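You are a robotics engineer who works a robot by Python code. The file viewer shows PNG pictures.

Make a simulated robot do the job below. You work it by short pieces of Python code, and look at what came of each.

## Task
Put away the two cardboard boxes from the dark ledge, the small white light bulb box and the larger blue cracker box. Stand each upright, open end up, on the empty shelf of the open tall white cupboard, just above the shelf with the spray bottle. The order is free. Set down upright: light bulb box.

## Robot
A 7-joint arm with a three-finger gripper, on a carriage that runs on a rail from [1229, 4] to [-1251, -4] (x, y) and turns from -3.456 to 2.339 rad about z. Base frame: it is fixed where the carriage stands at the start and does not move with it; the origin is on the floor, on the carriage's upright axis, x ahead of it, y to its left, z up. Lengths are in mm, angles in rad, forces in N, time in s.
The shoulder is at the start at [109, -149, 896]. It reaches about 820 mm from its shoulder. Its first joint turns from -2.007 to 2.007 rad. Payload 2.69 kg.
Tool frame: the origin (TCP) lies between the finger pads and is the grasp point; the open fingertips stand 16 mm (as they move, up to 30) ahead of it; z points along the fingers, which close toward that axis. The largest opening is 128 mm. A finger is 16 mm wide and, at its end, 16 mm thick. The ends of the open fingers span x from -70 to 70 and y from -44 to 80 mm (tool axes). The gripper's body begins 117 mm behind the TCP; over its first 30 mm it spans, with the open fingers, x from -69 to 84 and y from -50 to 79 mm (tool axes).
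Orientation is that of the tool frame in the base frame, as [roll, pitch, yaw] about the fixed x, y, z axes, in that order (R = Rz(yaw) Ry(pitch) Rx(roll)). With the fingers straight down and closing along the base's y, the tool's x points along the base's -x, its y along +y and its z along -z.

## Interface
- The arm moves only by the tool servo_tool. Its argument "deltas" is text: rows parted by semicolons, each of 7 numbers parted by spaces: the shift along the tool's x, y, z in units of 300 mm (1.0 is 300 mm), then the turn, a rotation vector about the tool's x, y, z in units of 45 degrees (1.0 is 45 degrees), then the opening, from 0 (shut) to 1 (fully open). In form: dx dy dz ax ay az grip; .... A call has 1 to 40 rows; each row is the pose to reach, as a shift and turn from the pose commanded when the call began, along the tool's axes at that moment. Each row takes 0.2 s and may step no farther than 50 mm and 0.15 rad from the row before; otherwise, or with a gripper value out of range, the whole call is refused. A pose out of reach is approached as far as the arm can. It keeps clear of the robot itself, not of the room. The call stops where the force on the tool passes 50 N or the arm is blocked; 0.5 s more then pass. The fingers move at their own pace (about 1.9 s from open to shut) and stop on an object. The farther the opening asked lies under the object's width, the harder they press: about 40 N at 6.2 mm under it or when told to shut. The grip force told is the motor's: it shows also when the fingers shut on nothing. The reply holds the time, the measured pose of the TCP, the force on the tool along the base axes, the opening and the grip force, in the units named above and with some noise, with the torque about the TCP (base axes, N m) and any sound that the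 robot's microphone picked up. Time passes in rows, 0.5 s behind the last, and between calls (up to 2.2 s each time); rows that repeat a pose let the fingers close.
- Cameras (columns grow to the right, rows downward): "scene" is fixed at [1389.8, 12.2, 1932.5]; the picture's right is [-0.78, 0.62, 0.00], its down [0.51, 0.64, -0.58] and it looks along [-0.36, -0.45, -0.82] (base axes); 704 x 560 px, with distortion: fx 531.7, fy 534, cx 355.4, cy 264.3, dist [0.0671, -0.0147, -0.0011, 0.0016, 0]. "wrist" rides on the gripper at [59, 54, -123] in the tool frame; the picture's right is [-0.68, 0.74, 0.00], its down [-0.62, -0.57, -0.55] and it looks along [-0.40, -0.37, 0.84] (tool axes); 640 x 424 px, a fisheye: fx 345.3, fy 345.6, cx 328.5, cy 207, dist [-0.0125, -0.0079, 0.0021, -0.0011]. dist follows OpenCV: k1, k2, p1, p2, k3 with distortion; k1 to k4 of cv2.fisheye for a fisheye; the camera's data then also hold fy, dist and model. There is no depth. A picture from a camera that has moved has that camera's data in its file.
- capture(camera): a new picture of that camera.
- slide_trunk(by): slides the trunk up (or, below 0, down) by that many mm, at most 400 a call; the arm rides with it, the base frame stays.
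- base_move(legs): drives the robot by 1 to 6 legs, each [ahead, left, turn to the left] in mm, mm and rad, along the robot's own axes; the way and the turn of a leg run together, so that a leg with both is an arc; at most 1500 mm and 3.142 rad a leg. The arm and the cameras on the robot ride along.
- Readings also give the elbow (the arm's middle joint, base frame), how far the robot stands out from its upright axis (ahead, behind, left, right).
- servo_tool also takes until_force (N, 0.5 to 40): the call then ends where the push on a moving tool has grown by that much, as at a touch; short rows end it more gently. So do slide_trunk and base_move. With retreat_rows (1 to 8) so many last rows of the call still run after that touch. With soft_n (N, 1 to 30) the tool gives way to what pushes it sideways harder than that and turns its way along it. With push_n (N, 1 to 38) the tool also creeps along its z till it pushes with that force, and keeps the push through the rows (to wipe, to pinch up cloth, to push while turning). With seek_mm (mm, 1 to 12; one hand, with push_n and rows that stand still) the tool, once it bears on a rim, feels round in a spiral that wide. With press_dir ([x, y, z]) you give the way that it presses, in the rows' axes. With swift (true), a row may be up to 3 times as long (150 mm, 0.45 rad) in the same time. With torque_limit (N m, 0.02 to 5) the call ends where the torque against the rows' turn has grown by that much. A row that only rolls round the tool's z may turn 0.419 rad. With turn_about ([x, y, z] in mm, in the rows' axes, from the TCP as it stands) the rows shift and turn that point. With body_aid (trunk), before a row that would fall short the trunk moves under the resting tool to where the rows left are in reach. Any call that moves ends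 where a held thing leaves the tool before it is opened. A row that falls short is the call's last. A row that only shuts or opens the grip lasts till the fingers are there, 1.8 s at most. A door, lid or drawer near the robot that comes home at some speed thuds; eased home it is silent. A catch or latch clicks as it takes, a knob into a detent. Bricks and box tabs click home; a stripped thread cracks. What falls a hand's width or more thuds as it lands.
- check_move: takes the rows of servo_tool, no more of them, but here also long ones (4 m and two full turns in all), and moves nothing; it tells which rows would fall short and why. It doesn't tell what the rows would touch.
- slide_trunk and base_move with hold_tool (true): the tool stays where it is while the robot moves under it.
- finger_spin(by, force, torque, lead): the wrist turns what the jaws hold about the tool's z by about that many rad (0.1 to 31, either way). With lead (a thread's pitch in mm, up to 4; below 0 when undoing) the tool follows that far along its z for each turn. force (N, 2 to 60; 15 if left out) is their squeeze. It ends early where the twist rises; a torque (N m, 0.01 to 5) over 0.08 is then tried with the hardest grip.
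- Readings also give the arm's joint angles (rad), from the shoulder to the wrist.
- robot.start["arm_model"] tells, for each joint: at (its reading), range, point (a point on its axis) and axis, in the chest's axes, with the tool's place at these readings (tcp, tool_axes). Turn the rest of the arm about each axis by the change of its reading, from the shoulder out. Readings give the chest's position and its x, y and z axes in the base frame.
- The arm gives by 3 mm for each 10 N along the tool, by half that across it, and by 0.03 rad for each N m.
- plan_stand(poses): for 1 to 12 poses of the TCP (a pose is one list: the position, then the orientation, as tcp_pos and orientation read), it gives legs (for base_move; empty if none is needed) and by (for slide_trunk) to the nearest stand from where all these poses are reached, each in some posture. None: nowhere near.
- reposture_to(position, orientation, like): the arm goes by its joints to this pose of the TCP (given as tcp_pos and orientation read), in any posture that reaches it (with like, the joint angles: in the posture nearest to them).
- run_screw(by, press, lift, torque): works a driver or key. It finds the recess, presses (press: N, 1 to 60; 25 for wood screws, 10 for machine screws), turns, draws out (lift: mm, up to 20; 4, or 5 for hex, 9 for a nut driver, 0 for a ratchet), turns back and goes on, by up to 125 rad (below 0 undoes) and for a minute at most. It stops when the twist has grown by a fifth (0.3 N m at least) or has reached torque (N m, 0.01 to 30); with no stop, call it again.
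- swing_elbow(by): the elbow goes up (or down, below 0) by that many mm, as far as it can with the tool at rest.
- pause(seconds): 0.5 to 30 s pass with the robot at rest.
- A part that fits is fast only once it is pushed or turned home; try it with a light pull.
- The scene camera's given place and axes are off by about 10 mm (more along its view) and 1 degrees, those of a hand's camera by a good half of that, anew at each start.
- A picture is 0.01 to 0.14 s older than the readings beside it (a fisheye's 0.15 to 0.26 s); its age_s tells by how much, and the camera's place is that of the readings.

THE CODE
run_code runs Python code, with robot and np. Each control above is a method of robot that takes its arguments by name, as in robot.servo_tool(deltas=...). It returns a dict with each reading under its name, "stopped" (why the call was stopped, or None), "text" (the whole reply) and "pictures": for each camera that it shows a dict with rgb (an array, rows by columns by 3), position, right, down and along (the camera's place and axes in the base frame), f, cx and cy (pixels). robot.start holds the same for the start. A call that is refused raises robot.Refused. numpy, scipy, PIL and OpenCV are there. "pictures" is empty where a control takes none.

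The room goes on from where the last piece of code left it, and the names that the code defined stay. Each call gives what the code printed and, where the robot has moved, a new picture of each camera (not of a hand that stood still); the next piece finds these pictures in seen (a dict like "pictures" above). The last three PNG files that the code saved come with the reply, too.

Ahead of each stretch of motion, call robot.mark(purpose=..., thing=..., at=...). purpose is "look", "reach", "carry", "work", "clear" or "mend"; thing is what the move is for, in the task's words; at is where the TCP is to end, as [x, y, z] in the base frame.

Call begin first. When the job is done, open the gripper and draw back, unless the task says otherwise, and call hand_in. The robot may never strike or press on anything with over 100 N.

Request:
begin()

```text
The code runs in /workdir/runs/start0.
time_s: 0.0
tcp_pos: [276.0, -308.3, 1052.4]
orientation: [-3.141, 0.0, -3.14]
force: [0.2, -0.3, 0.5]
wrist_torque: [0.02, 0.02, 0.01]
opening: 128.1
gripper_force: 0.0
joint angles: [1.251, -0.494, -0.009, 1.15, -1.121, 2.669, -1.88]
elbow: [133.2, -172.7, 1203.2]
trunk travel left (down, up): [-533.0, 457.0]
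robot x, y, heading: [1.8, 0.2, 0.001]
stands out: [1439.0, 1462.0, 242.0, 358.0]
chest position: [0.1, 0.3, 916.0]
chest axes: [[1.0, 0.0, 0.0], [0.0, 1.0, 0.0], [0.0, 0.0, 1.0]]
at 0 s; pictures: scene, wrist
```

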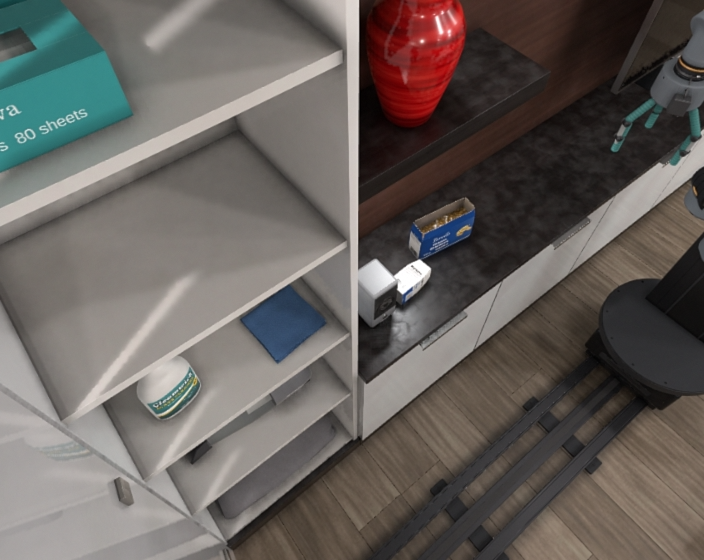

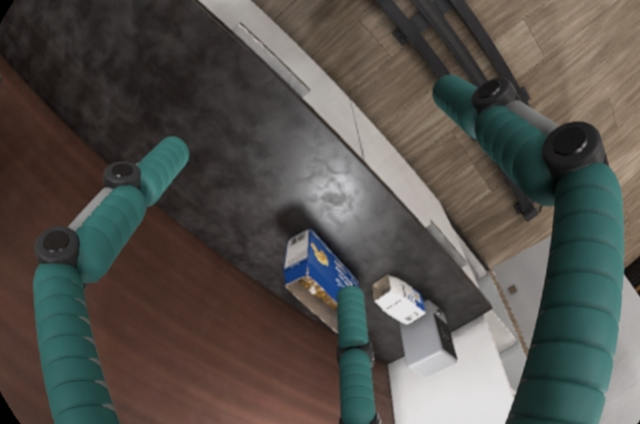

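```python
import json, pprint
s=robot.start
for k,v in s.items():
    if k!='pictures': print(k, v)
for n,p in s['pictures'].items():
    print(n,{k:v for k,v in p.items() if k!='rgb'})
from PIL import Image
im=Image.fromarray(s['pictures']['scene']['rgb']); im.save('scene0.png')
im.crop((330,170,510,350)).resize((1080,1080),Image.LANCZOS).save('c1.png')
im=Image.fromarray(s['pictures']['wrist']['rgb']); im.save('wrist0.png')
im.crop((260,200,500,400)).resize((1200,1000),Image.LANCZOS).save('c2.png')
```

```text
stopped None
text time_s: 0.0
tcp_pos: [276.0, -308.3, 1052.4]
orientation: [-3.141, 0.0, -3.14]
force: [0.2, -0.3, 0.5]
wrist_torque: [0.02, 0.02, 0.01]
opening: 128.1
gripper_force: 0.0
joint angles: [1.251, -0.494, -0.009, 1.15, -1.121, 2.669, -1.88]
elbow: [133.2, -172.7, 1203.2]
trunk travel left (down, up): [-533.0, 457.0]
robot x, y, heading: [1.8, 0.2, 0.001]
stands out: [1439.0, 1462.0, 242.0, 358.0]
chest position: [0.1, 0.3, 916.0]
chest axes: [[1.0, 0.0, 0.0], [0.0, 1.0, 0.0], [0.0, 0.0, 1.0]]
time_s 0.0
tcp_pos [276.0, -308.3, 1052.4]
orientation [-3.141, 0.0, -3.14]
force [0.2, -0.3, 0.5]
wrist_torque [0.02, 0.02, 0.01]
opening 128.1
gripper_force 0.0
joint angles [1.251, -0.494, -0.009, 1.15, -1.121, 2.669, -1.88]
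elbow [133.2, -172.7, 1203.2]
trunk travel left (down, up) [-533.0, 457.0]
robot x, y, heading [1.8, 0.2, 0.001]
stands out [1439.0, 1462.0, 242.0, 358.0]
chest position [0.1, 0.3, 916.0]
chest axes [[1.0, 0.0, 0.0], [0.0, 1.0, 0.0], [0.0, 0.0, 1.0]]
arm_model {'at': [1.2521, -0.4941, -0.00908, 1.1493, -1.12137, 2.66826, -1.8792], 'range': [[-1.95477, 1.95477], [-2.35619, 2.35619], [-0.31416, 2.70526], [0.03491, 2.56563], [-2.86234, 2.86234], [-2.86234, 2.86234], [-3.00197, 3.00197]], 'point': [[60.0, 0.0, -100.0], [109.2, -149.1, -20.0], [109.2, -149.1, 0.0], [132.8, -171.4, 287.5], [171.4, -208.0, 350.6], [276.0, -307.0, 416.7], [276.0, -307.0, 346.7]], 'axis': [[0.0, 0.0, -1.0], [0.0, 0.0, -1.0], [0.6874, 0.7263, 0.0], [0.6874, 0.7263, 0.0], [0.66, -0.6246, 0.4174], [0.8252, -0.2629, -0.5], [0.0002, 0.0, -1.0]], 'slides': [False, False, False, False, False, False, False], 'tcp': [276.1, -307.0, 136.7], 'tool_axes': [[-1.0, 0.0002, -0.0002], [0.0002, 1.0, 0.0], [0.0002, 0.0, -1.0]]}
scene {'position': array([1389.8,   12.2, 1932.5]), 'right': array([-0.7818,  0.6235,  0.    ]), 'down': array([ 0.5095,  0.6389, -0.5764]), 'along': array([-0.3594, -0.4506, -0.8172]), 'f': 531.7, 'cx': 355.4, 'cy': 264.3, 'fy': 534.0, 'dist': array([ 0.0671, -0.0147, -0.0011,  0.0016,  0.    ]), 'model': 'radial', 'age_s': 0.103}
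wrist {'position': array([ 215.9, -252.8, 1176.5]), 'right': array([ 0.6761,  0.7369, -0.0011]), 'down': array([ 0.6163, -0.5648,  0.5488]), 'along': array([ 0.4037, -0.3717, -0.8359]), 'f': 345.3, 'cx': 328.5, 'cy': 207.0, 'fy': 345.6, 'dist': array([-0.0125, -0.0079,  0.0021, -0.0011]), 'model': 'fisheye', 'age_s': 0.176}
at 0 s; pictures: c1.png, wrist0.png, c2.png
```

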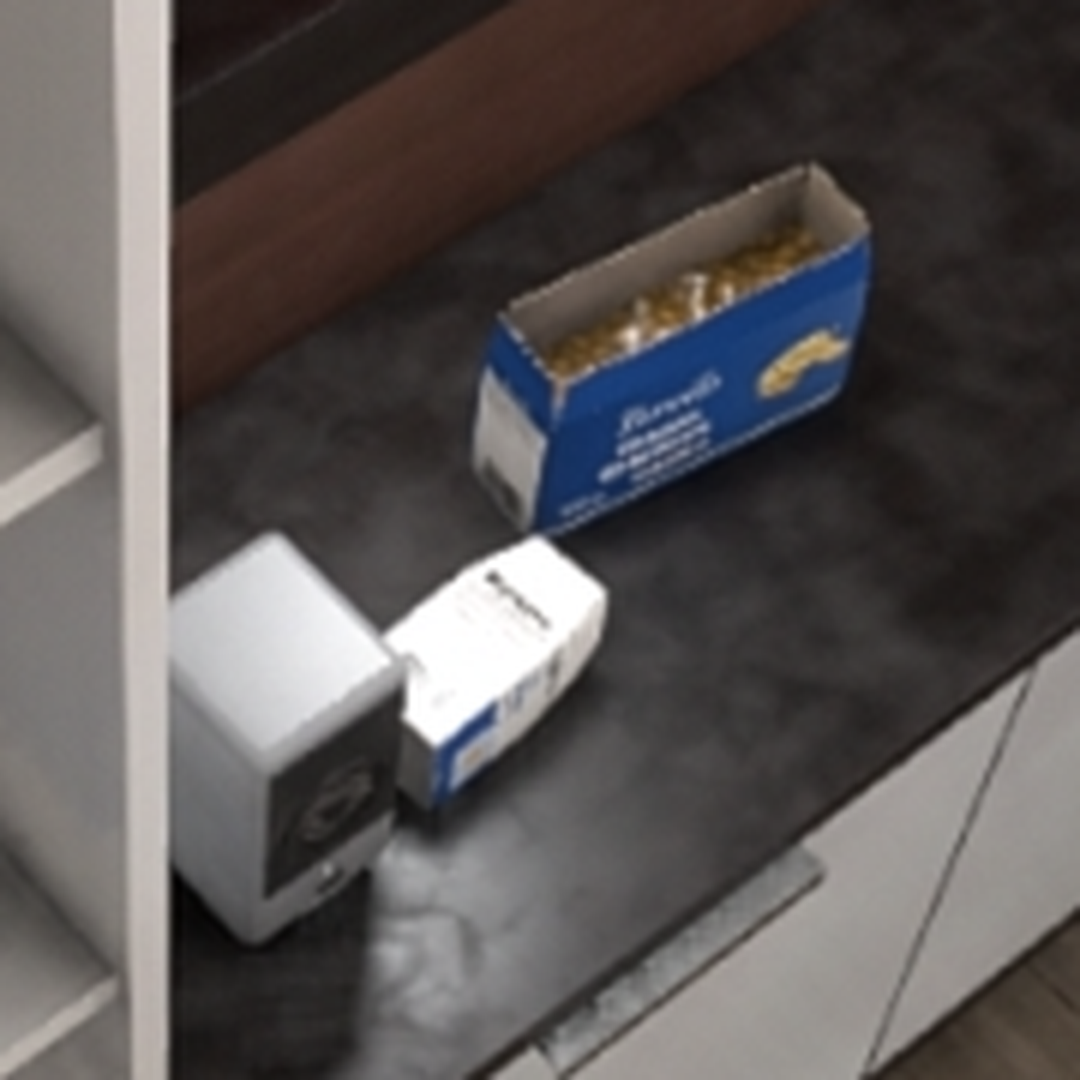

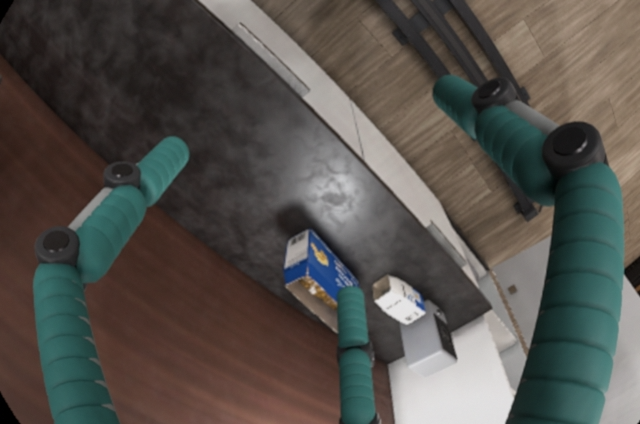

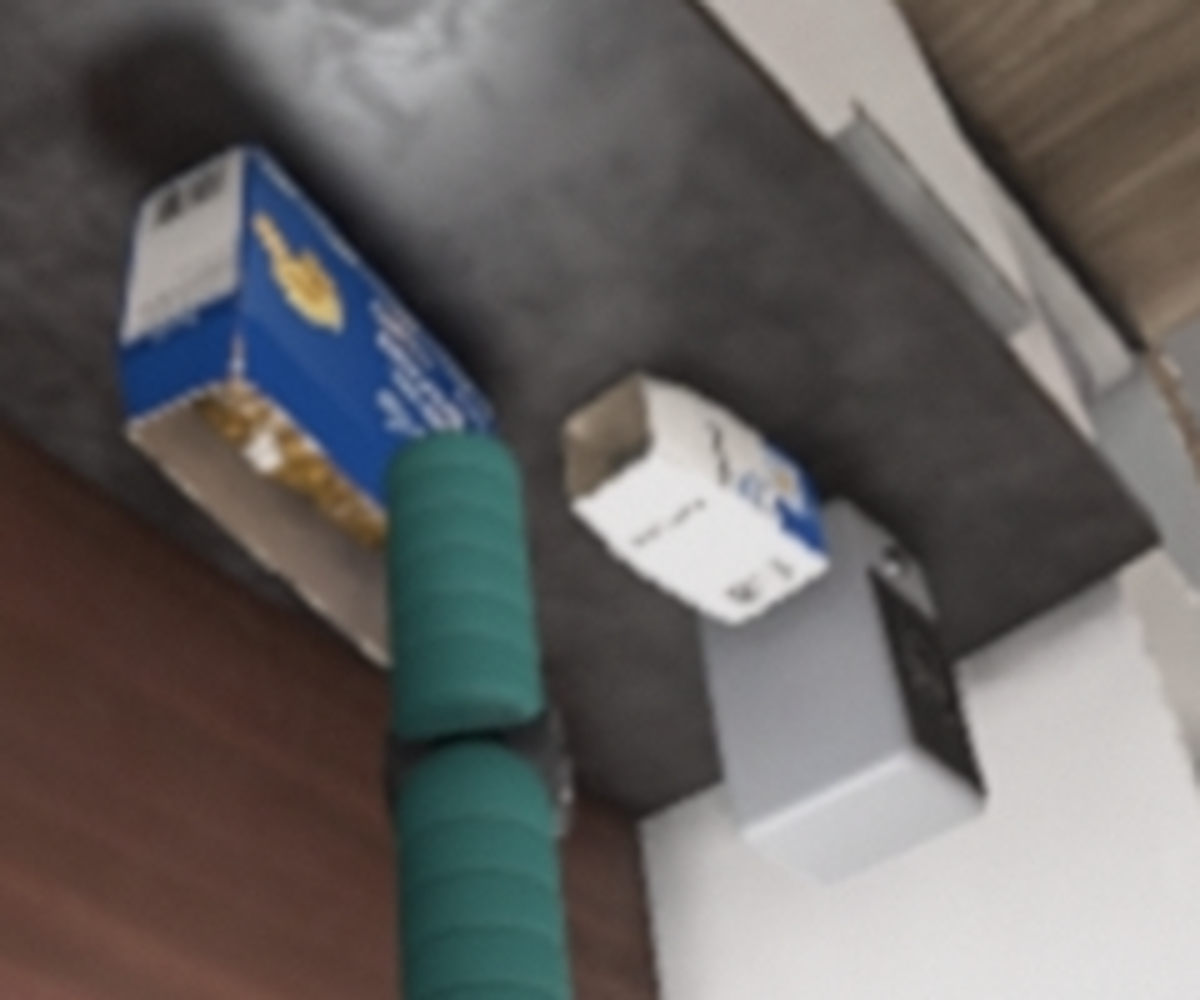

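```python
import cv2
from scipy.spatial.transform import Rotation as Rot
np.set_printoptions(precision=1,suppress=True,linewidth=160)
def KK(c): return np.array([[c['f'],0,c['cx']],[0,c['fy'],c['cy']],[0,0,1.]])
def RR(c): return np.array([c['right'],c['down'],c['along']]).T
def ray(c,uv):
    p=np.array(uv,float).reshape(-1,1,2)
    if c['model']=='fisheye': n=cv2.fisheye.undistortPoints(p,KK(c),np.array(c['dist']))
    else: n=cv2.undistortPoints(p,KK(c),np.array(c['dist']))
    d=RR(c)@np.array([n[0,0,0],n[0,0,1],1.]); return np.array(c['position'],float),d/np.linalg.norm(d)
def proj(c,P):
    P=np.array(P,float).reshape(-1,3); q=(P-c['position'])@RR(c)
    if c['model']=='fisheye':
        r=np.hypot(q[:,0],q[:,1]); th=np.arctan2(r,q[:,2]); k=c['dist']
        td=th*(1+k[0]*th**2+k[1]*th**4+k[2]*th**6+k[3]*th**8)
        return np.c_[c['cx']+c['f']*td*q[:,0]/r,c['cy']+c['fy']*td*q[:,1]/r]
    return cv2.projectPoints(q.reshape(-1,1,3),np.zeros(3),np.zeros(3),KK(c),np.array(c['dist']))[0].reshape(-1,2)
def onpl(c,uv,ax,val):
    o,d=ray(c,uv); return o+d*(val-o[ax])/d[ax]
def tri(*obs):
    A=np.zeros((3,3));b=np.zeros(3);rs=[ray(c,uv) for c,uv in obs]
    for o,d in rs:
        M=np.eye(3)-np.outer(d,d);A+=M;b+=M@o
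    P=np.linalg.solve(A,b)
    return P,[round(float(np.linalg.norm(np.cross(P-o,d))),1) for o,d in rs]
S0=s['pictures']['scene'];W0=s['pictures']['wrist']
c1=lambda u,v:(330+(u+.5)/6-.5,170+(v+.5)/6-.5)
c2=lambda u,v:(260+(u+.5)/5-.5,200+(v+.5)/5-.5)
pairs={'cr top front -x':((868,222),(237,380)),'cr top back -x':((812,165),(128,428)),'cr bot front -x':((838,400),(250,147)),
'cr top back +x':((503,315),(388,668)),
'bulb top front open':((605,590),(650,450)),'bulb top back open':((537,537),(572,503)),'bulb top front closed':((437,745),(828,563)),
'bulb top back closed':((385,635),(735,625)),
'spk top front -x':((402,660),(912,750)),'spk top back -x':((275,533),(742,838)),'spk top front +x':((268,775),(985,800)),
'handle -x end':((822,875),(858,103)),'handle +x end':((560,1072),(1030,310))}
for k,(a,b) in pairs.items(): print(k,*tri((S0,c1(*a)),(W0,c2(*b))))
def crop(c,box,z,name,grid=0):
    im=Image.fromarray(c['rgb']).crop(box); im=im.resize((im.width*z,im.height*z),Image.LANCZOS); im.save(name)
crop(S0,(0,0,400,280),3,'c1.png');crop(S0,(0,230,400,560),3,'c2.png');crop(S0,(340,0,704,300),3,'c3.png')
```

```text
cr top front -x [ 490.  -563.   769.9] [9.7, 9.7]
cr top back -x [ 482.8 -608.2  767.6] [8.5, 8.5]
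cr bot front -x [ 486.8 -557.   643.6] [5.2, 5.2]
cr top back +x [ 656.3 -639.2  759.9] [5.9, 5.9]
bulb top front open [ 688.  -521.3  692.1] [7.3, 7.3]
bulb top back open [ 692.  -565.   691.5] [6.7, 6.7]
bulb top front closed [ 807.7 -505.6  694.8] [6.9, 6.9]
bulb top back closed [ 796.  -555.   711.3] [9.7, 9.7]
spk top front -x [ 837.5 -502.9  790.6] [10.0, 10.0]
spk top back -x [ 838.  -590.   792.4] [7.4, 7.4]
spk top front +x [ 915.8 -500.6  785.2] [6.6, 6.6]
handle -x end [ 667.  -377.9  600.5] [6.4, 6.4]
handle +x end [ 834.4 -379.4  599.8] [6.8, 6.8]
at 0 s; pictures: c1.png, c2.png, c3.png
```

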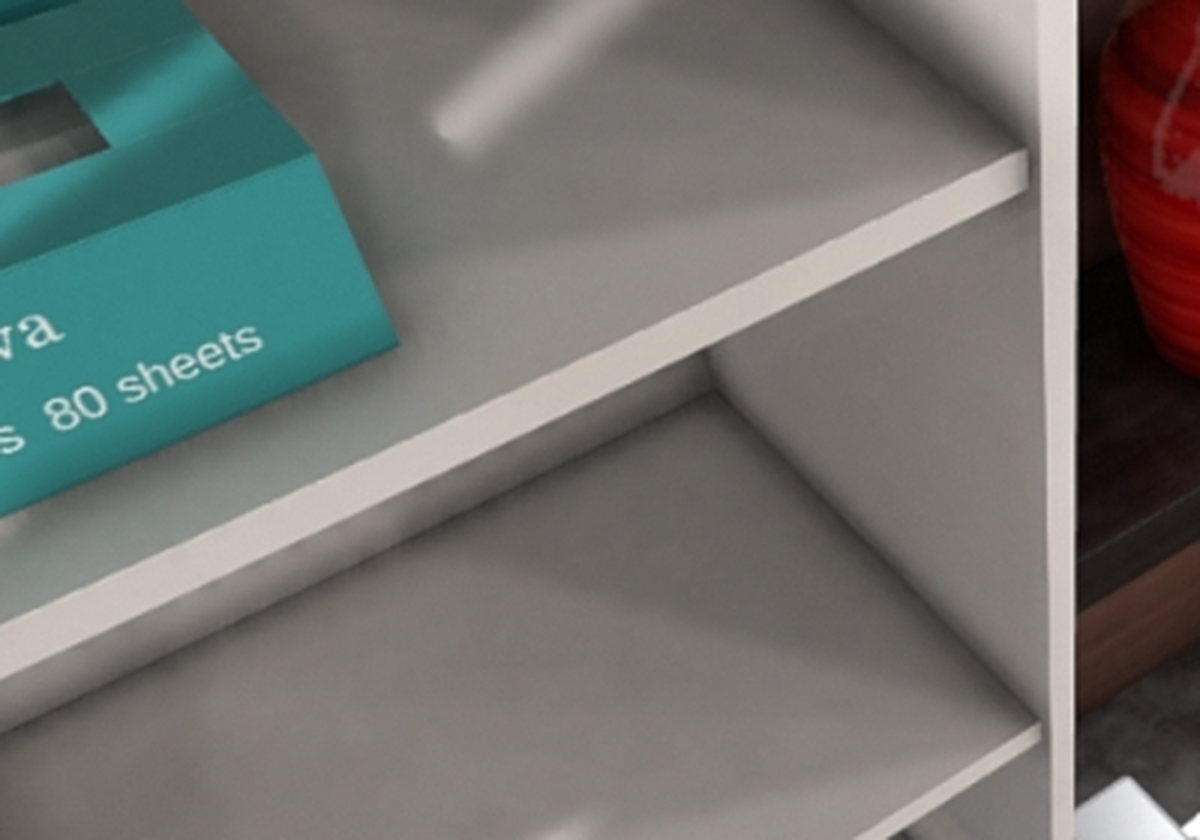

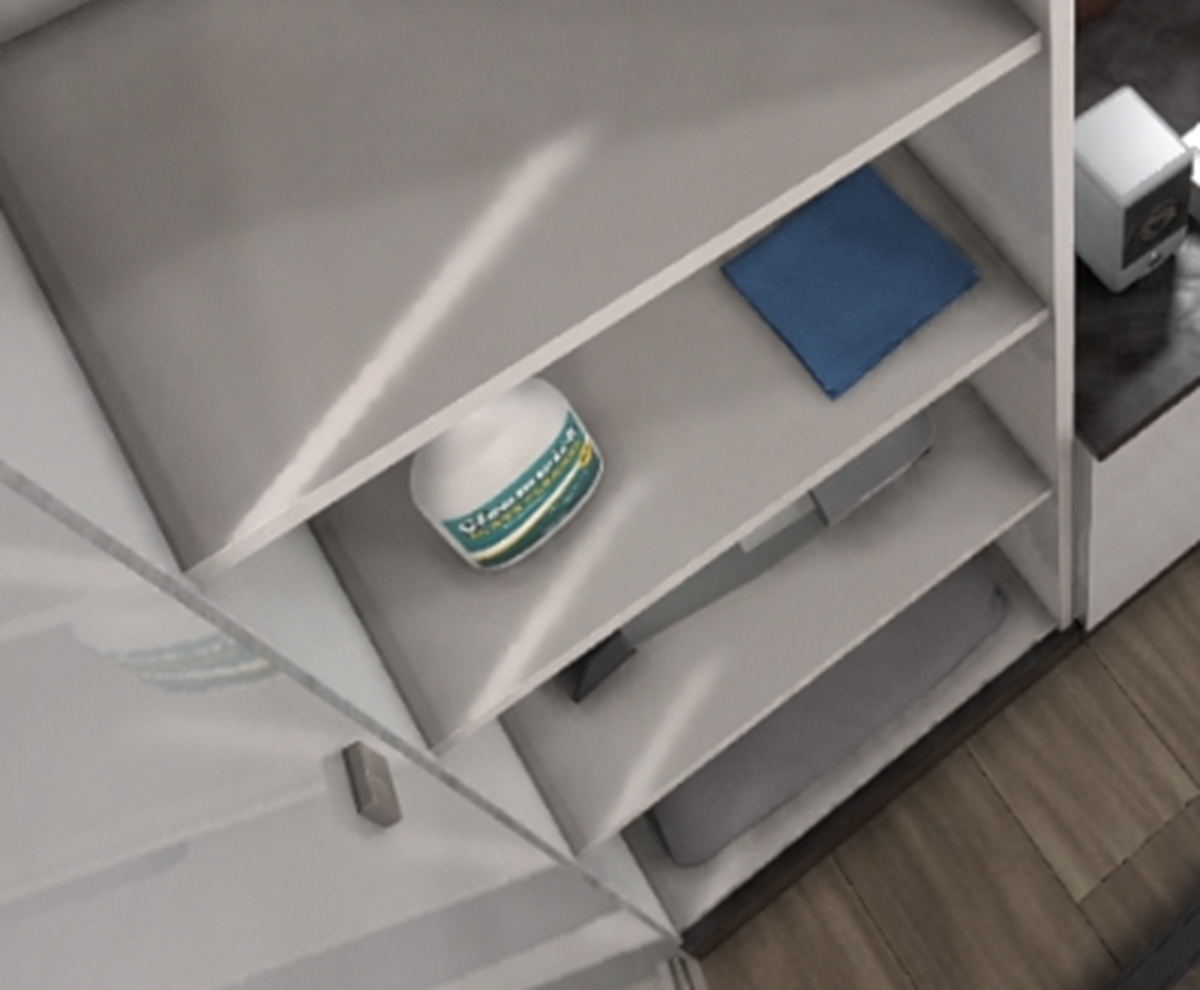

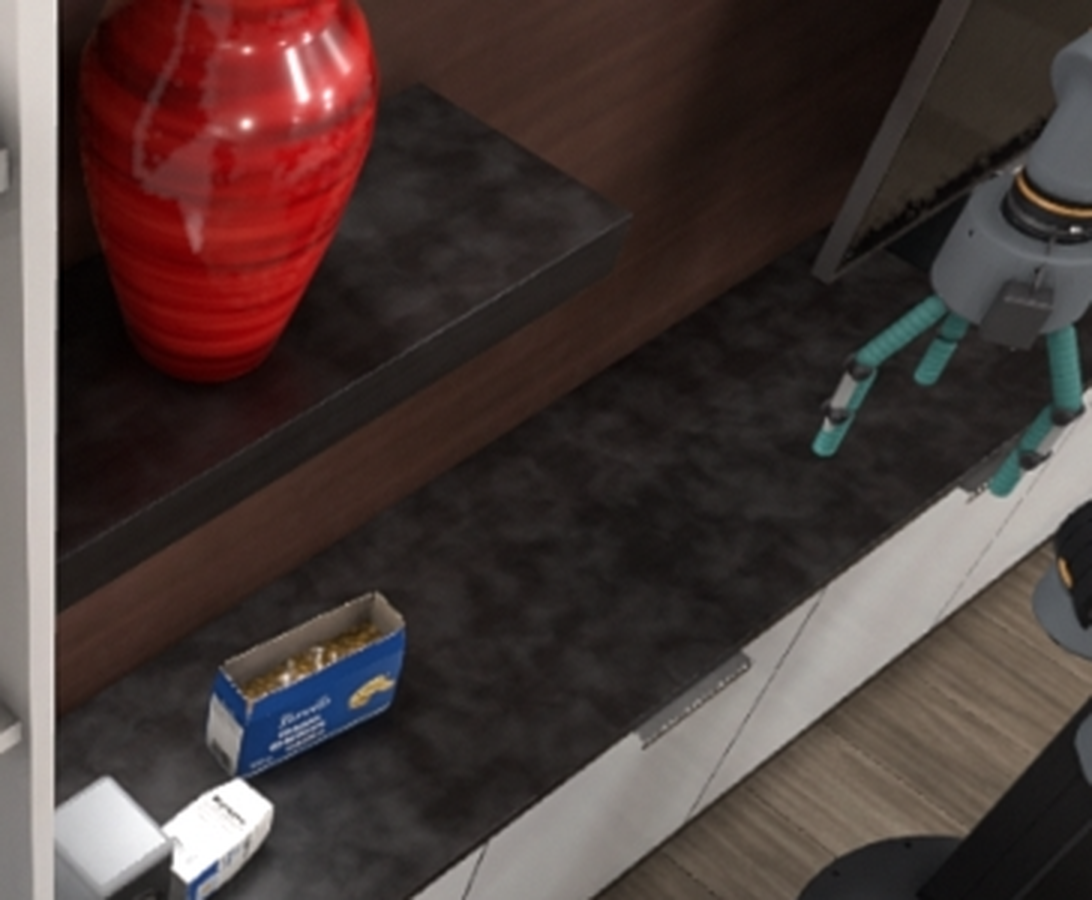

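```python
for i in range(3):
    pass
caps=[robot.capture(camera='scene') for i in range(6)]
print(caps[0].keys())
Savg=dict(S0); Savg['rgb']=np.mean([c['pictures']['scene']['rgb'].astype(float) for c in caps],0).round().astype(np.uint8)
capw=[robot.capture(camera='wrist') for i in range(6)]
Wavg=dict(capw[0]['pictures']['wrist']); Wavg['rgb']=np.mean([c['pictures']['wrist']['rgb'].astype(float) for c in capw],0).round().astype(np.uint8)
for c in capw: print(c['pictures']['wrist']['position'],c['pictures']['wrist']['along']*1000)
from PIL import ImageDraw
def crop(c,box,z,name,step=10,gam=1.0,pts=None,lines=None):
    a=(255*(c['rgb']/255.)**gam).astype(np.uint8)
    im=Image.fromarray(a).crop(box); im=im.resize((im.width*z,im.height*z),Image.BICUBIC)
    d=ImageDraw.Draw(im)
    f=lambda u,v:((u-box[0]+.5)*z-.5,(v-box[1]+.5)*z-.5)
    if step:
        for u in range((box[0]//step+1)*step,box[2],step):
            x=f(u,0)[0]; d.line([(x,0),(x,8)],fill=(255,255,0)); d.text((x+2,8),str(u),fill=(255,255,0))
        for v in range((box[1]//step+1)*step,box[3],step):
            y=f(0,v)[1]; d.line([(0,y),(8,y)],fill=(255,255,0)); d.text((10,y-4),str(v),fill=(255,255,0))
    if pts is not None:
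        for u,v in proj(c,pts):
            x,y=f(u,v); d.ellipse([x-3,y-3,x+3,y+3],outline=(255,0,255))
    if lines is not None:
        for A,B in lines:
            q=proj(c,np.linspace(A,B,20)); d.line([f(*p) for p in q],fill=(255,0,0))
    im.save(name)
print('floor pt',onpl(S0,(362,443),2,0),onpl(S0,(232,550),2,0))
for z in (620,630,640): print(z,onpl(S0,(366.5,383),2,z),onpl(S0,(620,155),2,z),onpl(S0,(360,240),2,z))
for y in (-370,-390,-410):
    print(y)
    for n,uv in dict(top=(342,50),tgt=(346,241),spray=(348.5,333),low=(350,393),tgtL=(62,420),sprayL=(144,479),lowL=(193,514)).items(): print('  ',n,onpl(S0,uv,1,y))
crop(Wavg,(380,220,640,424),5,'c1.png',20)
crop(Savg,(560,0,704,200),6,'c2.png',20)
crop(Savg,(340,300,704,560),3,'c3.png',20,0.7)
```

```text
dict_keys(['stopped', 'text', 'taken', 'pictures'])
[ 215.9 -252.8 1176.5] [ 403.7 -371.7 -835.9]
[ 215.9 -252.8 1176.5] [ 403.7 -371.7 -835.9]
[ 215.9 -252.8 1176.5] [ 403.7 -371.7 -835.9]
[ 215.9 -252.8 1176.5] [ 403.7 -371.7 -835.9]
[ 215.9 -252.8 1176.5] [ 403.7 -371.7 -835.9]
[ 215.9 -252.8 1176.5] [ 403.7 -371.7 -835.9]
floor pt [1007.8 -429.4    0. ] [1539.8 -431.5    0. ]
620 [1025.  -398.9  620. ] [-186.7 -501.5  620. ] [ 743.8 -774.8  620. ]
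630 [1027.8 -395.8  630. ] [-174.7 -497.6  630. ] [ 748.7 -768.8  630. ]
640 [1030.6 -392.7  640. ] [-162.7 -493.6  640. ] [ 753.6 -762.8  640. ]
-370
   top [1102.1 -370.  1620. ]
   tgt [1102.6 -370.  1314.1]
   spray [1101.8 -370.  1027.8]
   low [1101.4 -370.   728.8]
   tgtL [1522.1 -370.  1312.4]
   sprayL [1517.9 -370.  1028.4]
   lowL [1512.2 -370.   730.5]
-390
   top [1087.  -390.  1603.7]
   tgt [1087.6 -390.  1281.7]
   spray [1086.7 -390.   980.5]
   low [1086.3 -390.   665.8]
   tgtL [1529.  -390.  1279.9]
   sprayL [1524.6 -390.   981.1]
   lowL [1518.6 -390.   667.6]
-410
   top [1072.  -410.  1587.3]
   tgt [1072.6 -410.  1249.3]
   spray [1071.7 -410.   933.2]
   low [1071.2 -410.   602.8]
   tgtL [1535.9 -410.  1247.5]
   sprayL [1531.3 -410.   933.8]
   lowL [1525.  -410.   604.7]
at 0 s; pictures: c1.png, c2.png, c3.png
```

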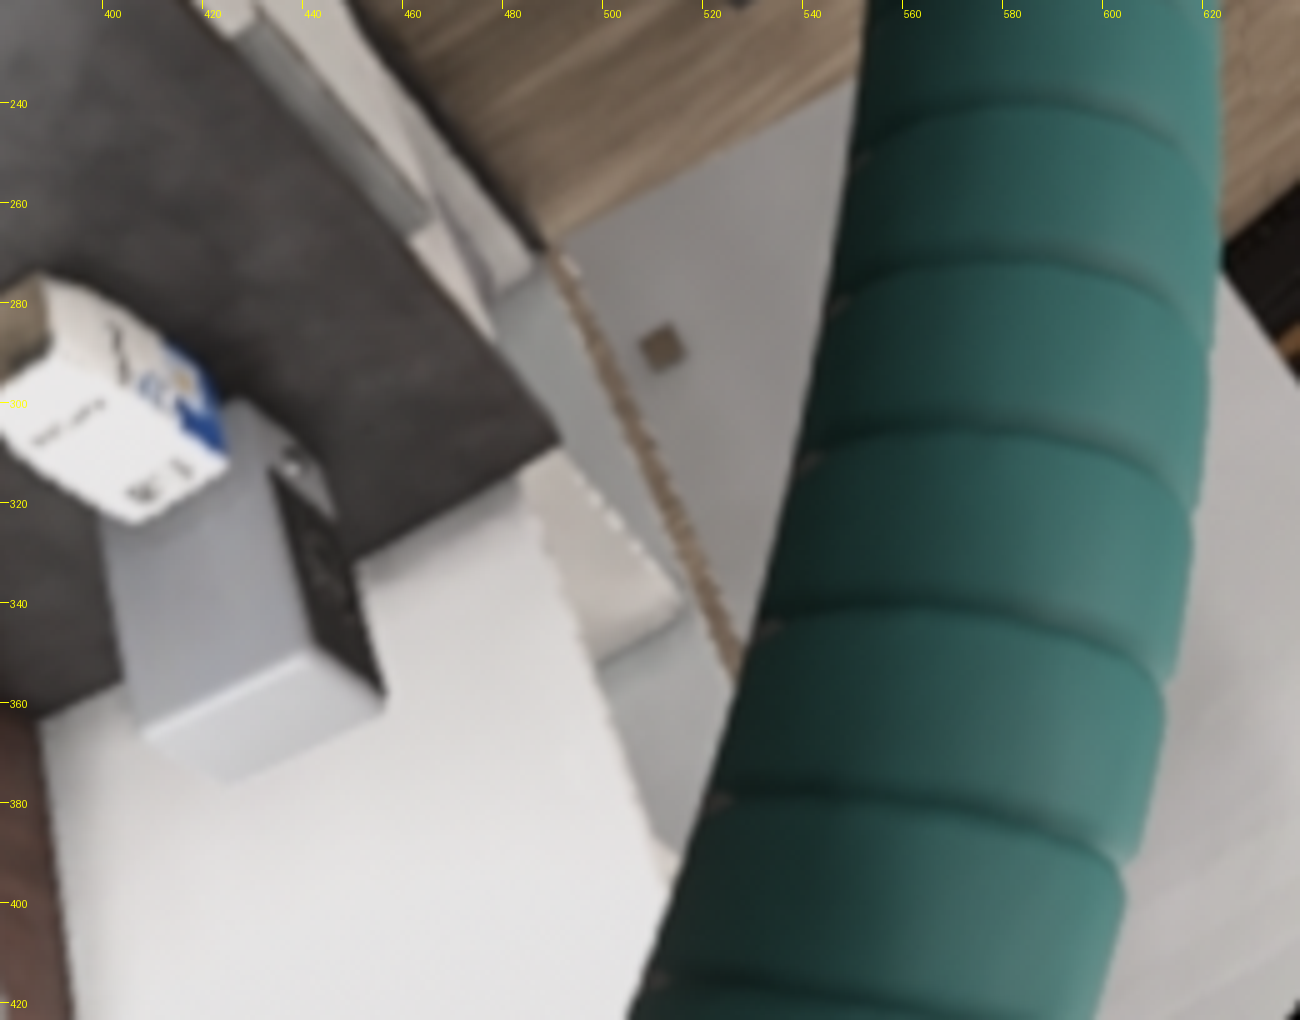

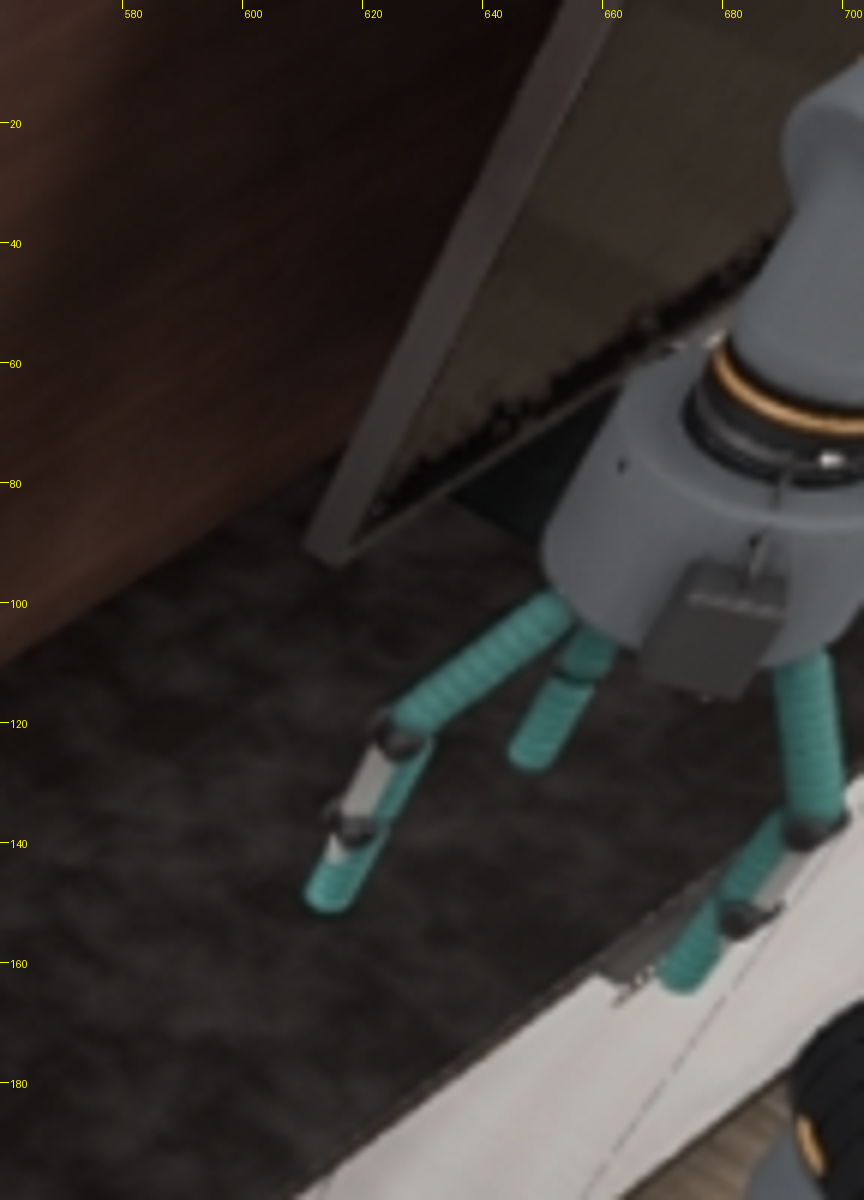

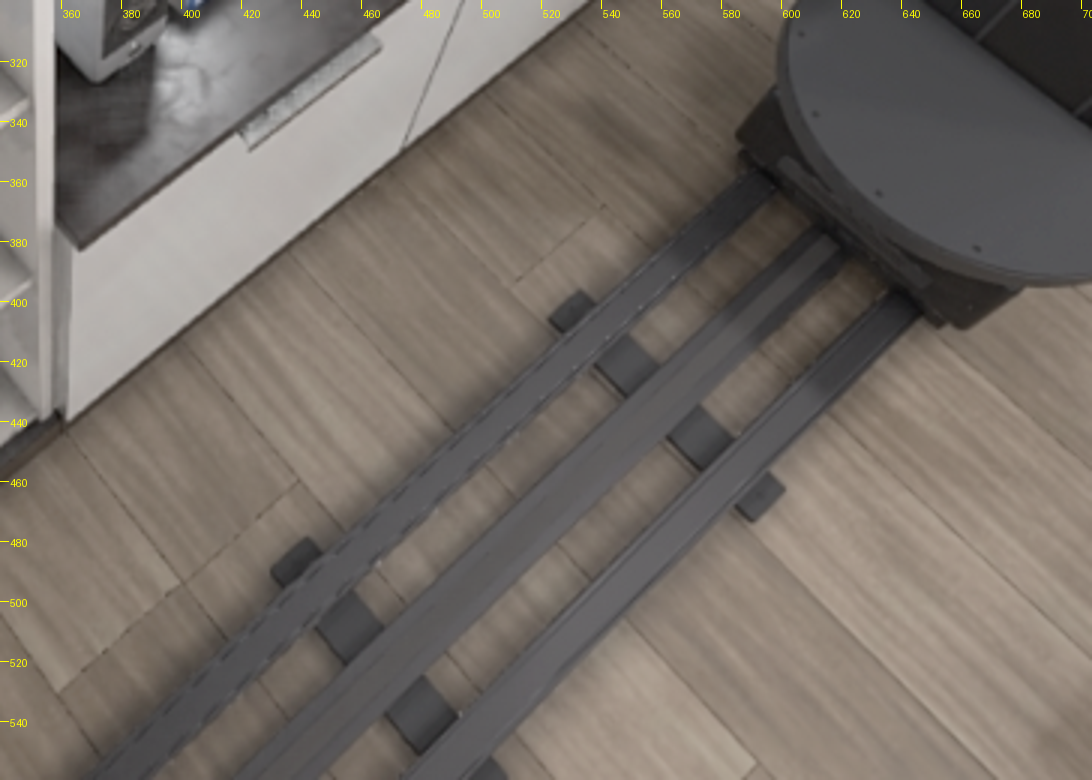

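```python
from scipy.ndimage import map_coordinates, gaussian_filter
def edge(c,A,B,n=14,w=3.0,sign=0,viz=None):
    g=gaussian_filter(c['rgb'].astype(float).mean(2),0.6)
    A=np.array(A,float);B=np.array(B,float)
    # follow the image of the straight 3D line
    oa,da=ray(c,A);ob,db=ray(c,B)
    q=proj(c,[oa+1000*(da*(1-t)+db*t) for t in np.linspace(0,1,n)])
    T=np.gradient(q,axis=0);T/=np.linalg.norm(T,axis=1)[:,None];out=[]
    for p,t in zip(q,T):
        nn=np.array([-t[1],t[0]]);ss=np.arange(-w,w+.01,.1)
        pr=np.mean([map_coordinates(g,[(p[1]+k*t[1]+ss*nn[1]),(p[0]+k*t[0]+ss*nn[0])],order=3,mode='nearest') for k in (-2,-1,0,1,2)],0)
        d=np.gradient(pr); d=np.abs(d) if sign==0 else sign*d
        i=np.argmax(d)
        if 0<i<len(ss)-1: out.append(p+ss[i]*nn)
    return np.array(out)
def showE(c,E,name,z=2):
    im=Image.fromarray(c['rgb']);im=im.resize((im.width*z,im.height*z),Image.BICUBIC);d=ImageDraw.Draw(im)
    for k,q in E.items():
        for u,v in q:
            x,y=(u+.5)*z-.5,(v+.5)*z-.5;d.ellipse([x-1.5,y-1.5,x+1.5,y+1.5],fill=(255,0,255))
        d.text((x+4,y),k,fill=(255,255,0))
    im.save(name)
ES={}
ES['cupR']=edge(Savg,(358.5,5),(358,370),20,2.5)   # outer front vertical edge
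ES['topF']=edge(Savg,(5,206),(335,53),16,2.5)
ES['topFb']=edge(Savg,(5,223),(335,65.5),16,2.5)
ES['tgtF']=edge(Savg,(110,390.5),(340,244),16,2.0)
ES['tgtFb']=edge(Savg,(195,345),(340,249),12,2.0)
ES['ledgeF']=edge(Savg,(372,379),(650,168),20,3)
ES['ledgeB']=edge(Savg,(365,234),(560,110),16,3)
ES['cabBot']=edge(Savg,(368,435),(640,210),20,3)
ES['tgtL']=edge(Savg,(3,305),(58,414),10,3)
ES['tgtR']=edge(Savg,(245,137),(340,236),10,3)
ES['tgtB']=edge(Savg,(5,243),(230,133),10,3)
ES['wsF']=edge(Savg,(365,184),(545,74),12,2.5)
ES['wsFb']=edge(Savg,(365,200),(540,91),12,2.5)
ES['wsR']=edge(Savg,(484,30),(547,69),8,2.5)
ES['railA']=edge(Savg,(378,552),(580,362),14,4)
ES['railB']=edge(Savg,(508,552),(643,409),14,4)
ES['door']=edge(Savg,(3,386),(215,535),14,3)
showE(Savg,ES,'c1.png')
EW={}
EW['ledgeF']=edge(Wavg,(202,4),(488,303),20,4)
EW['ledgeB']=edge(Wavg,(4,60),(320,320),20,5)
EW['cupBack']=edge(Wavg,(388,368),(394,420),8,3)
EW['ledgeEnd']=edge(Wavg,(454,330),(488,309),6,3)
EW['cupFront']=edge(Wavg,(486,322),(512,392),8,3)
showE(Wavg,EW,'c2.png')
```

```text
at 0 s; pictures: c1.png, c2.png
```

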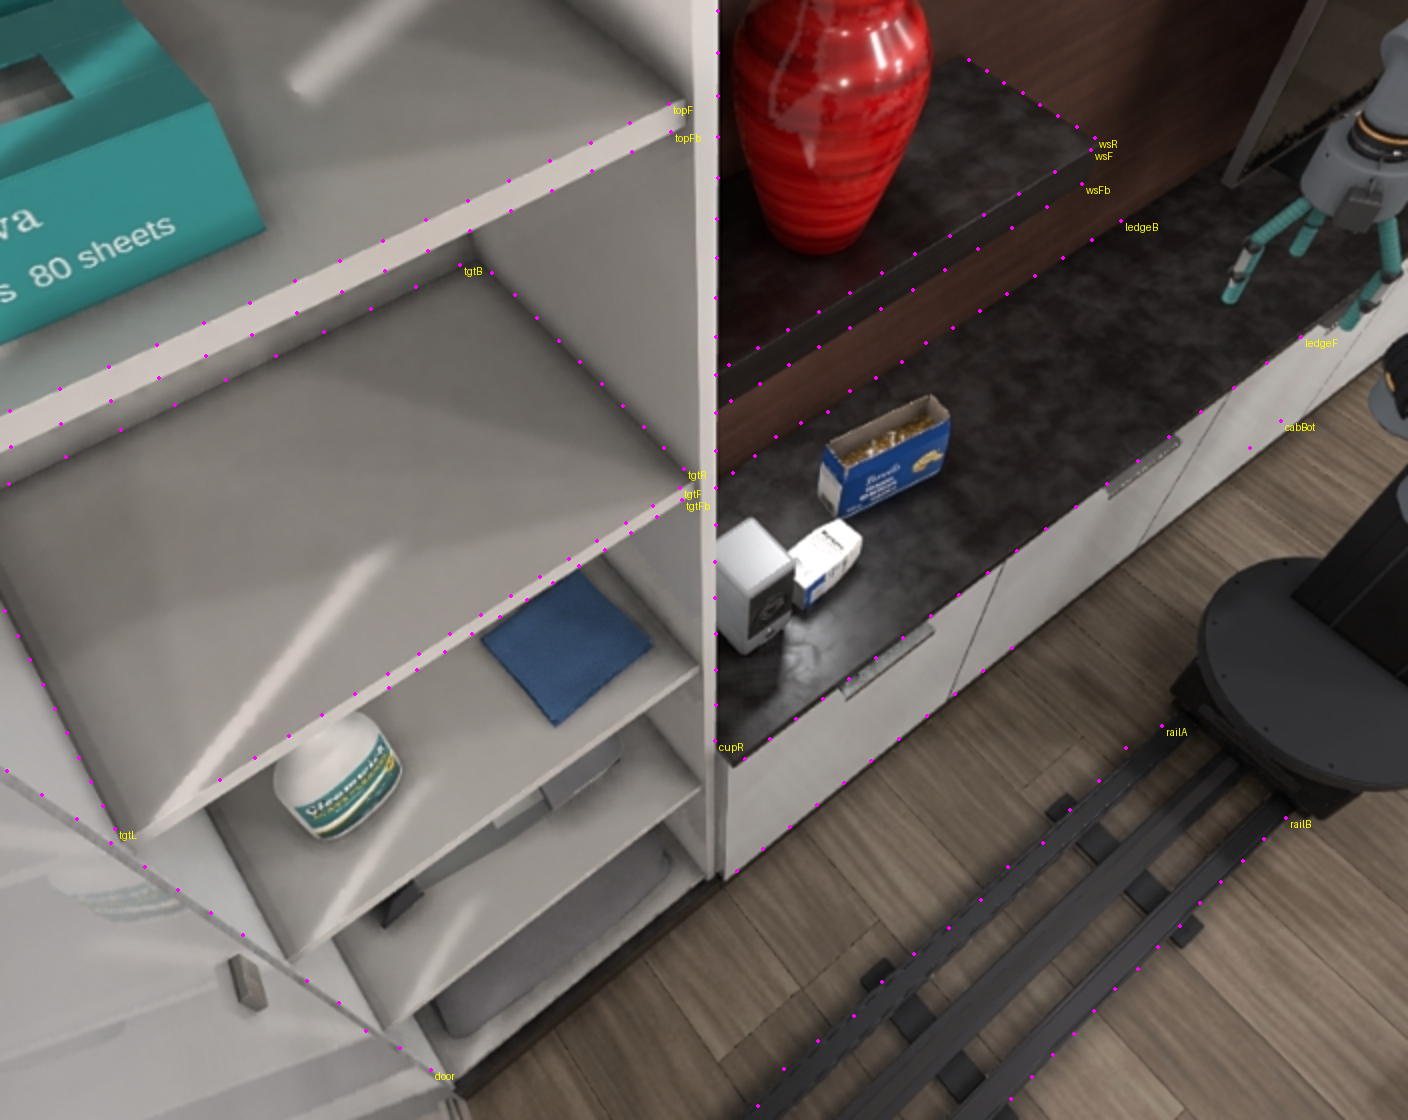

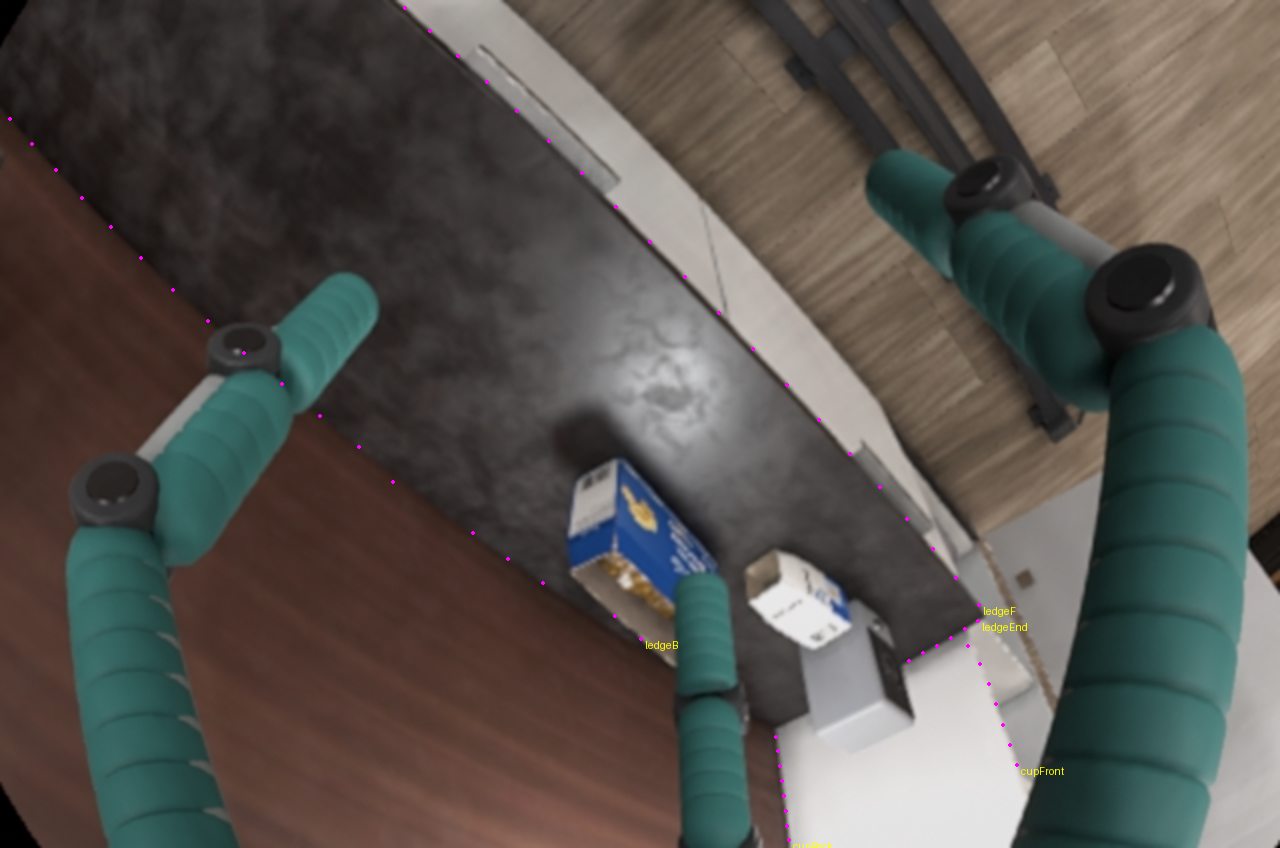

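```python
crop(Savg,(380,190,490,315),9,'c1.png',10,0.9)
crop(Wavg,(275,220,435,340),8,'c2.png',10,0.9)
crop(Wavg,(20,60,620,300),2,'c3.png',20,0.9)
```

```text
at 0 s; pictures: c1.png, c2.png, c3.png
```

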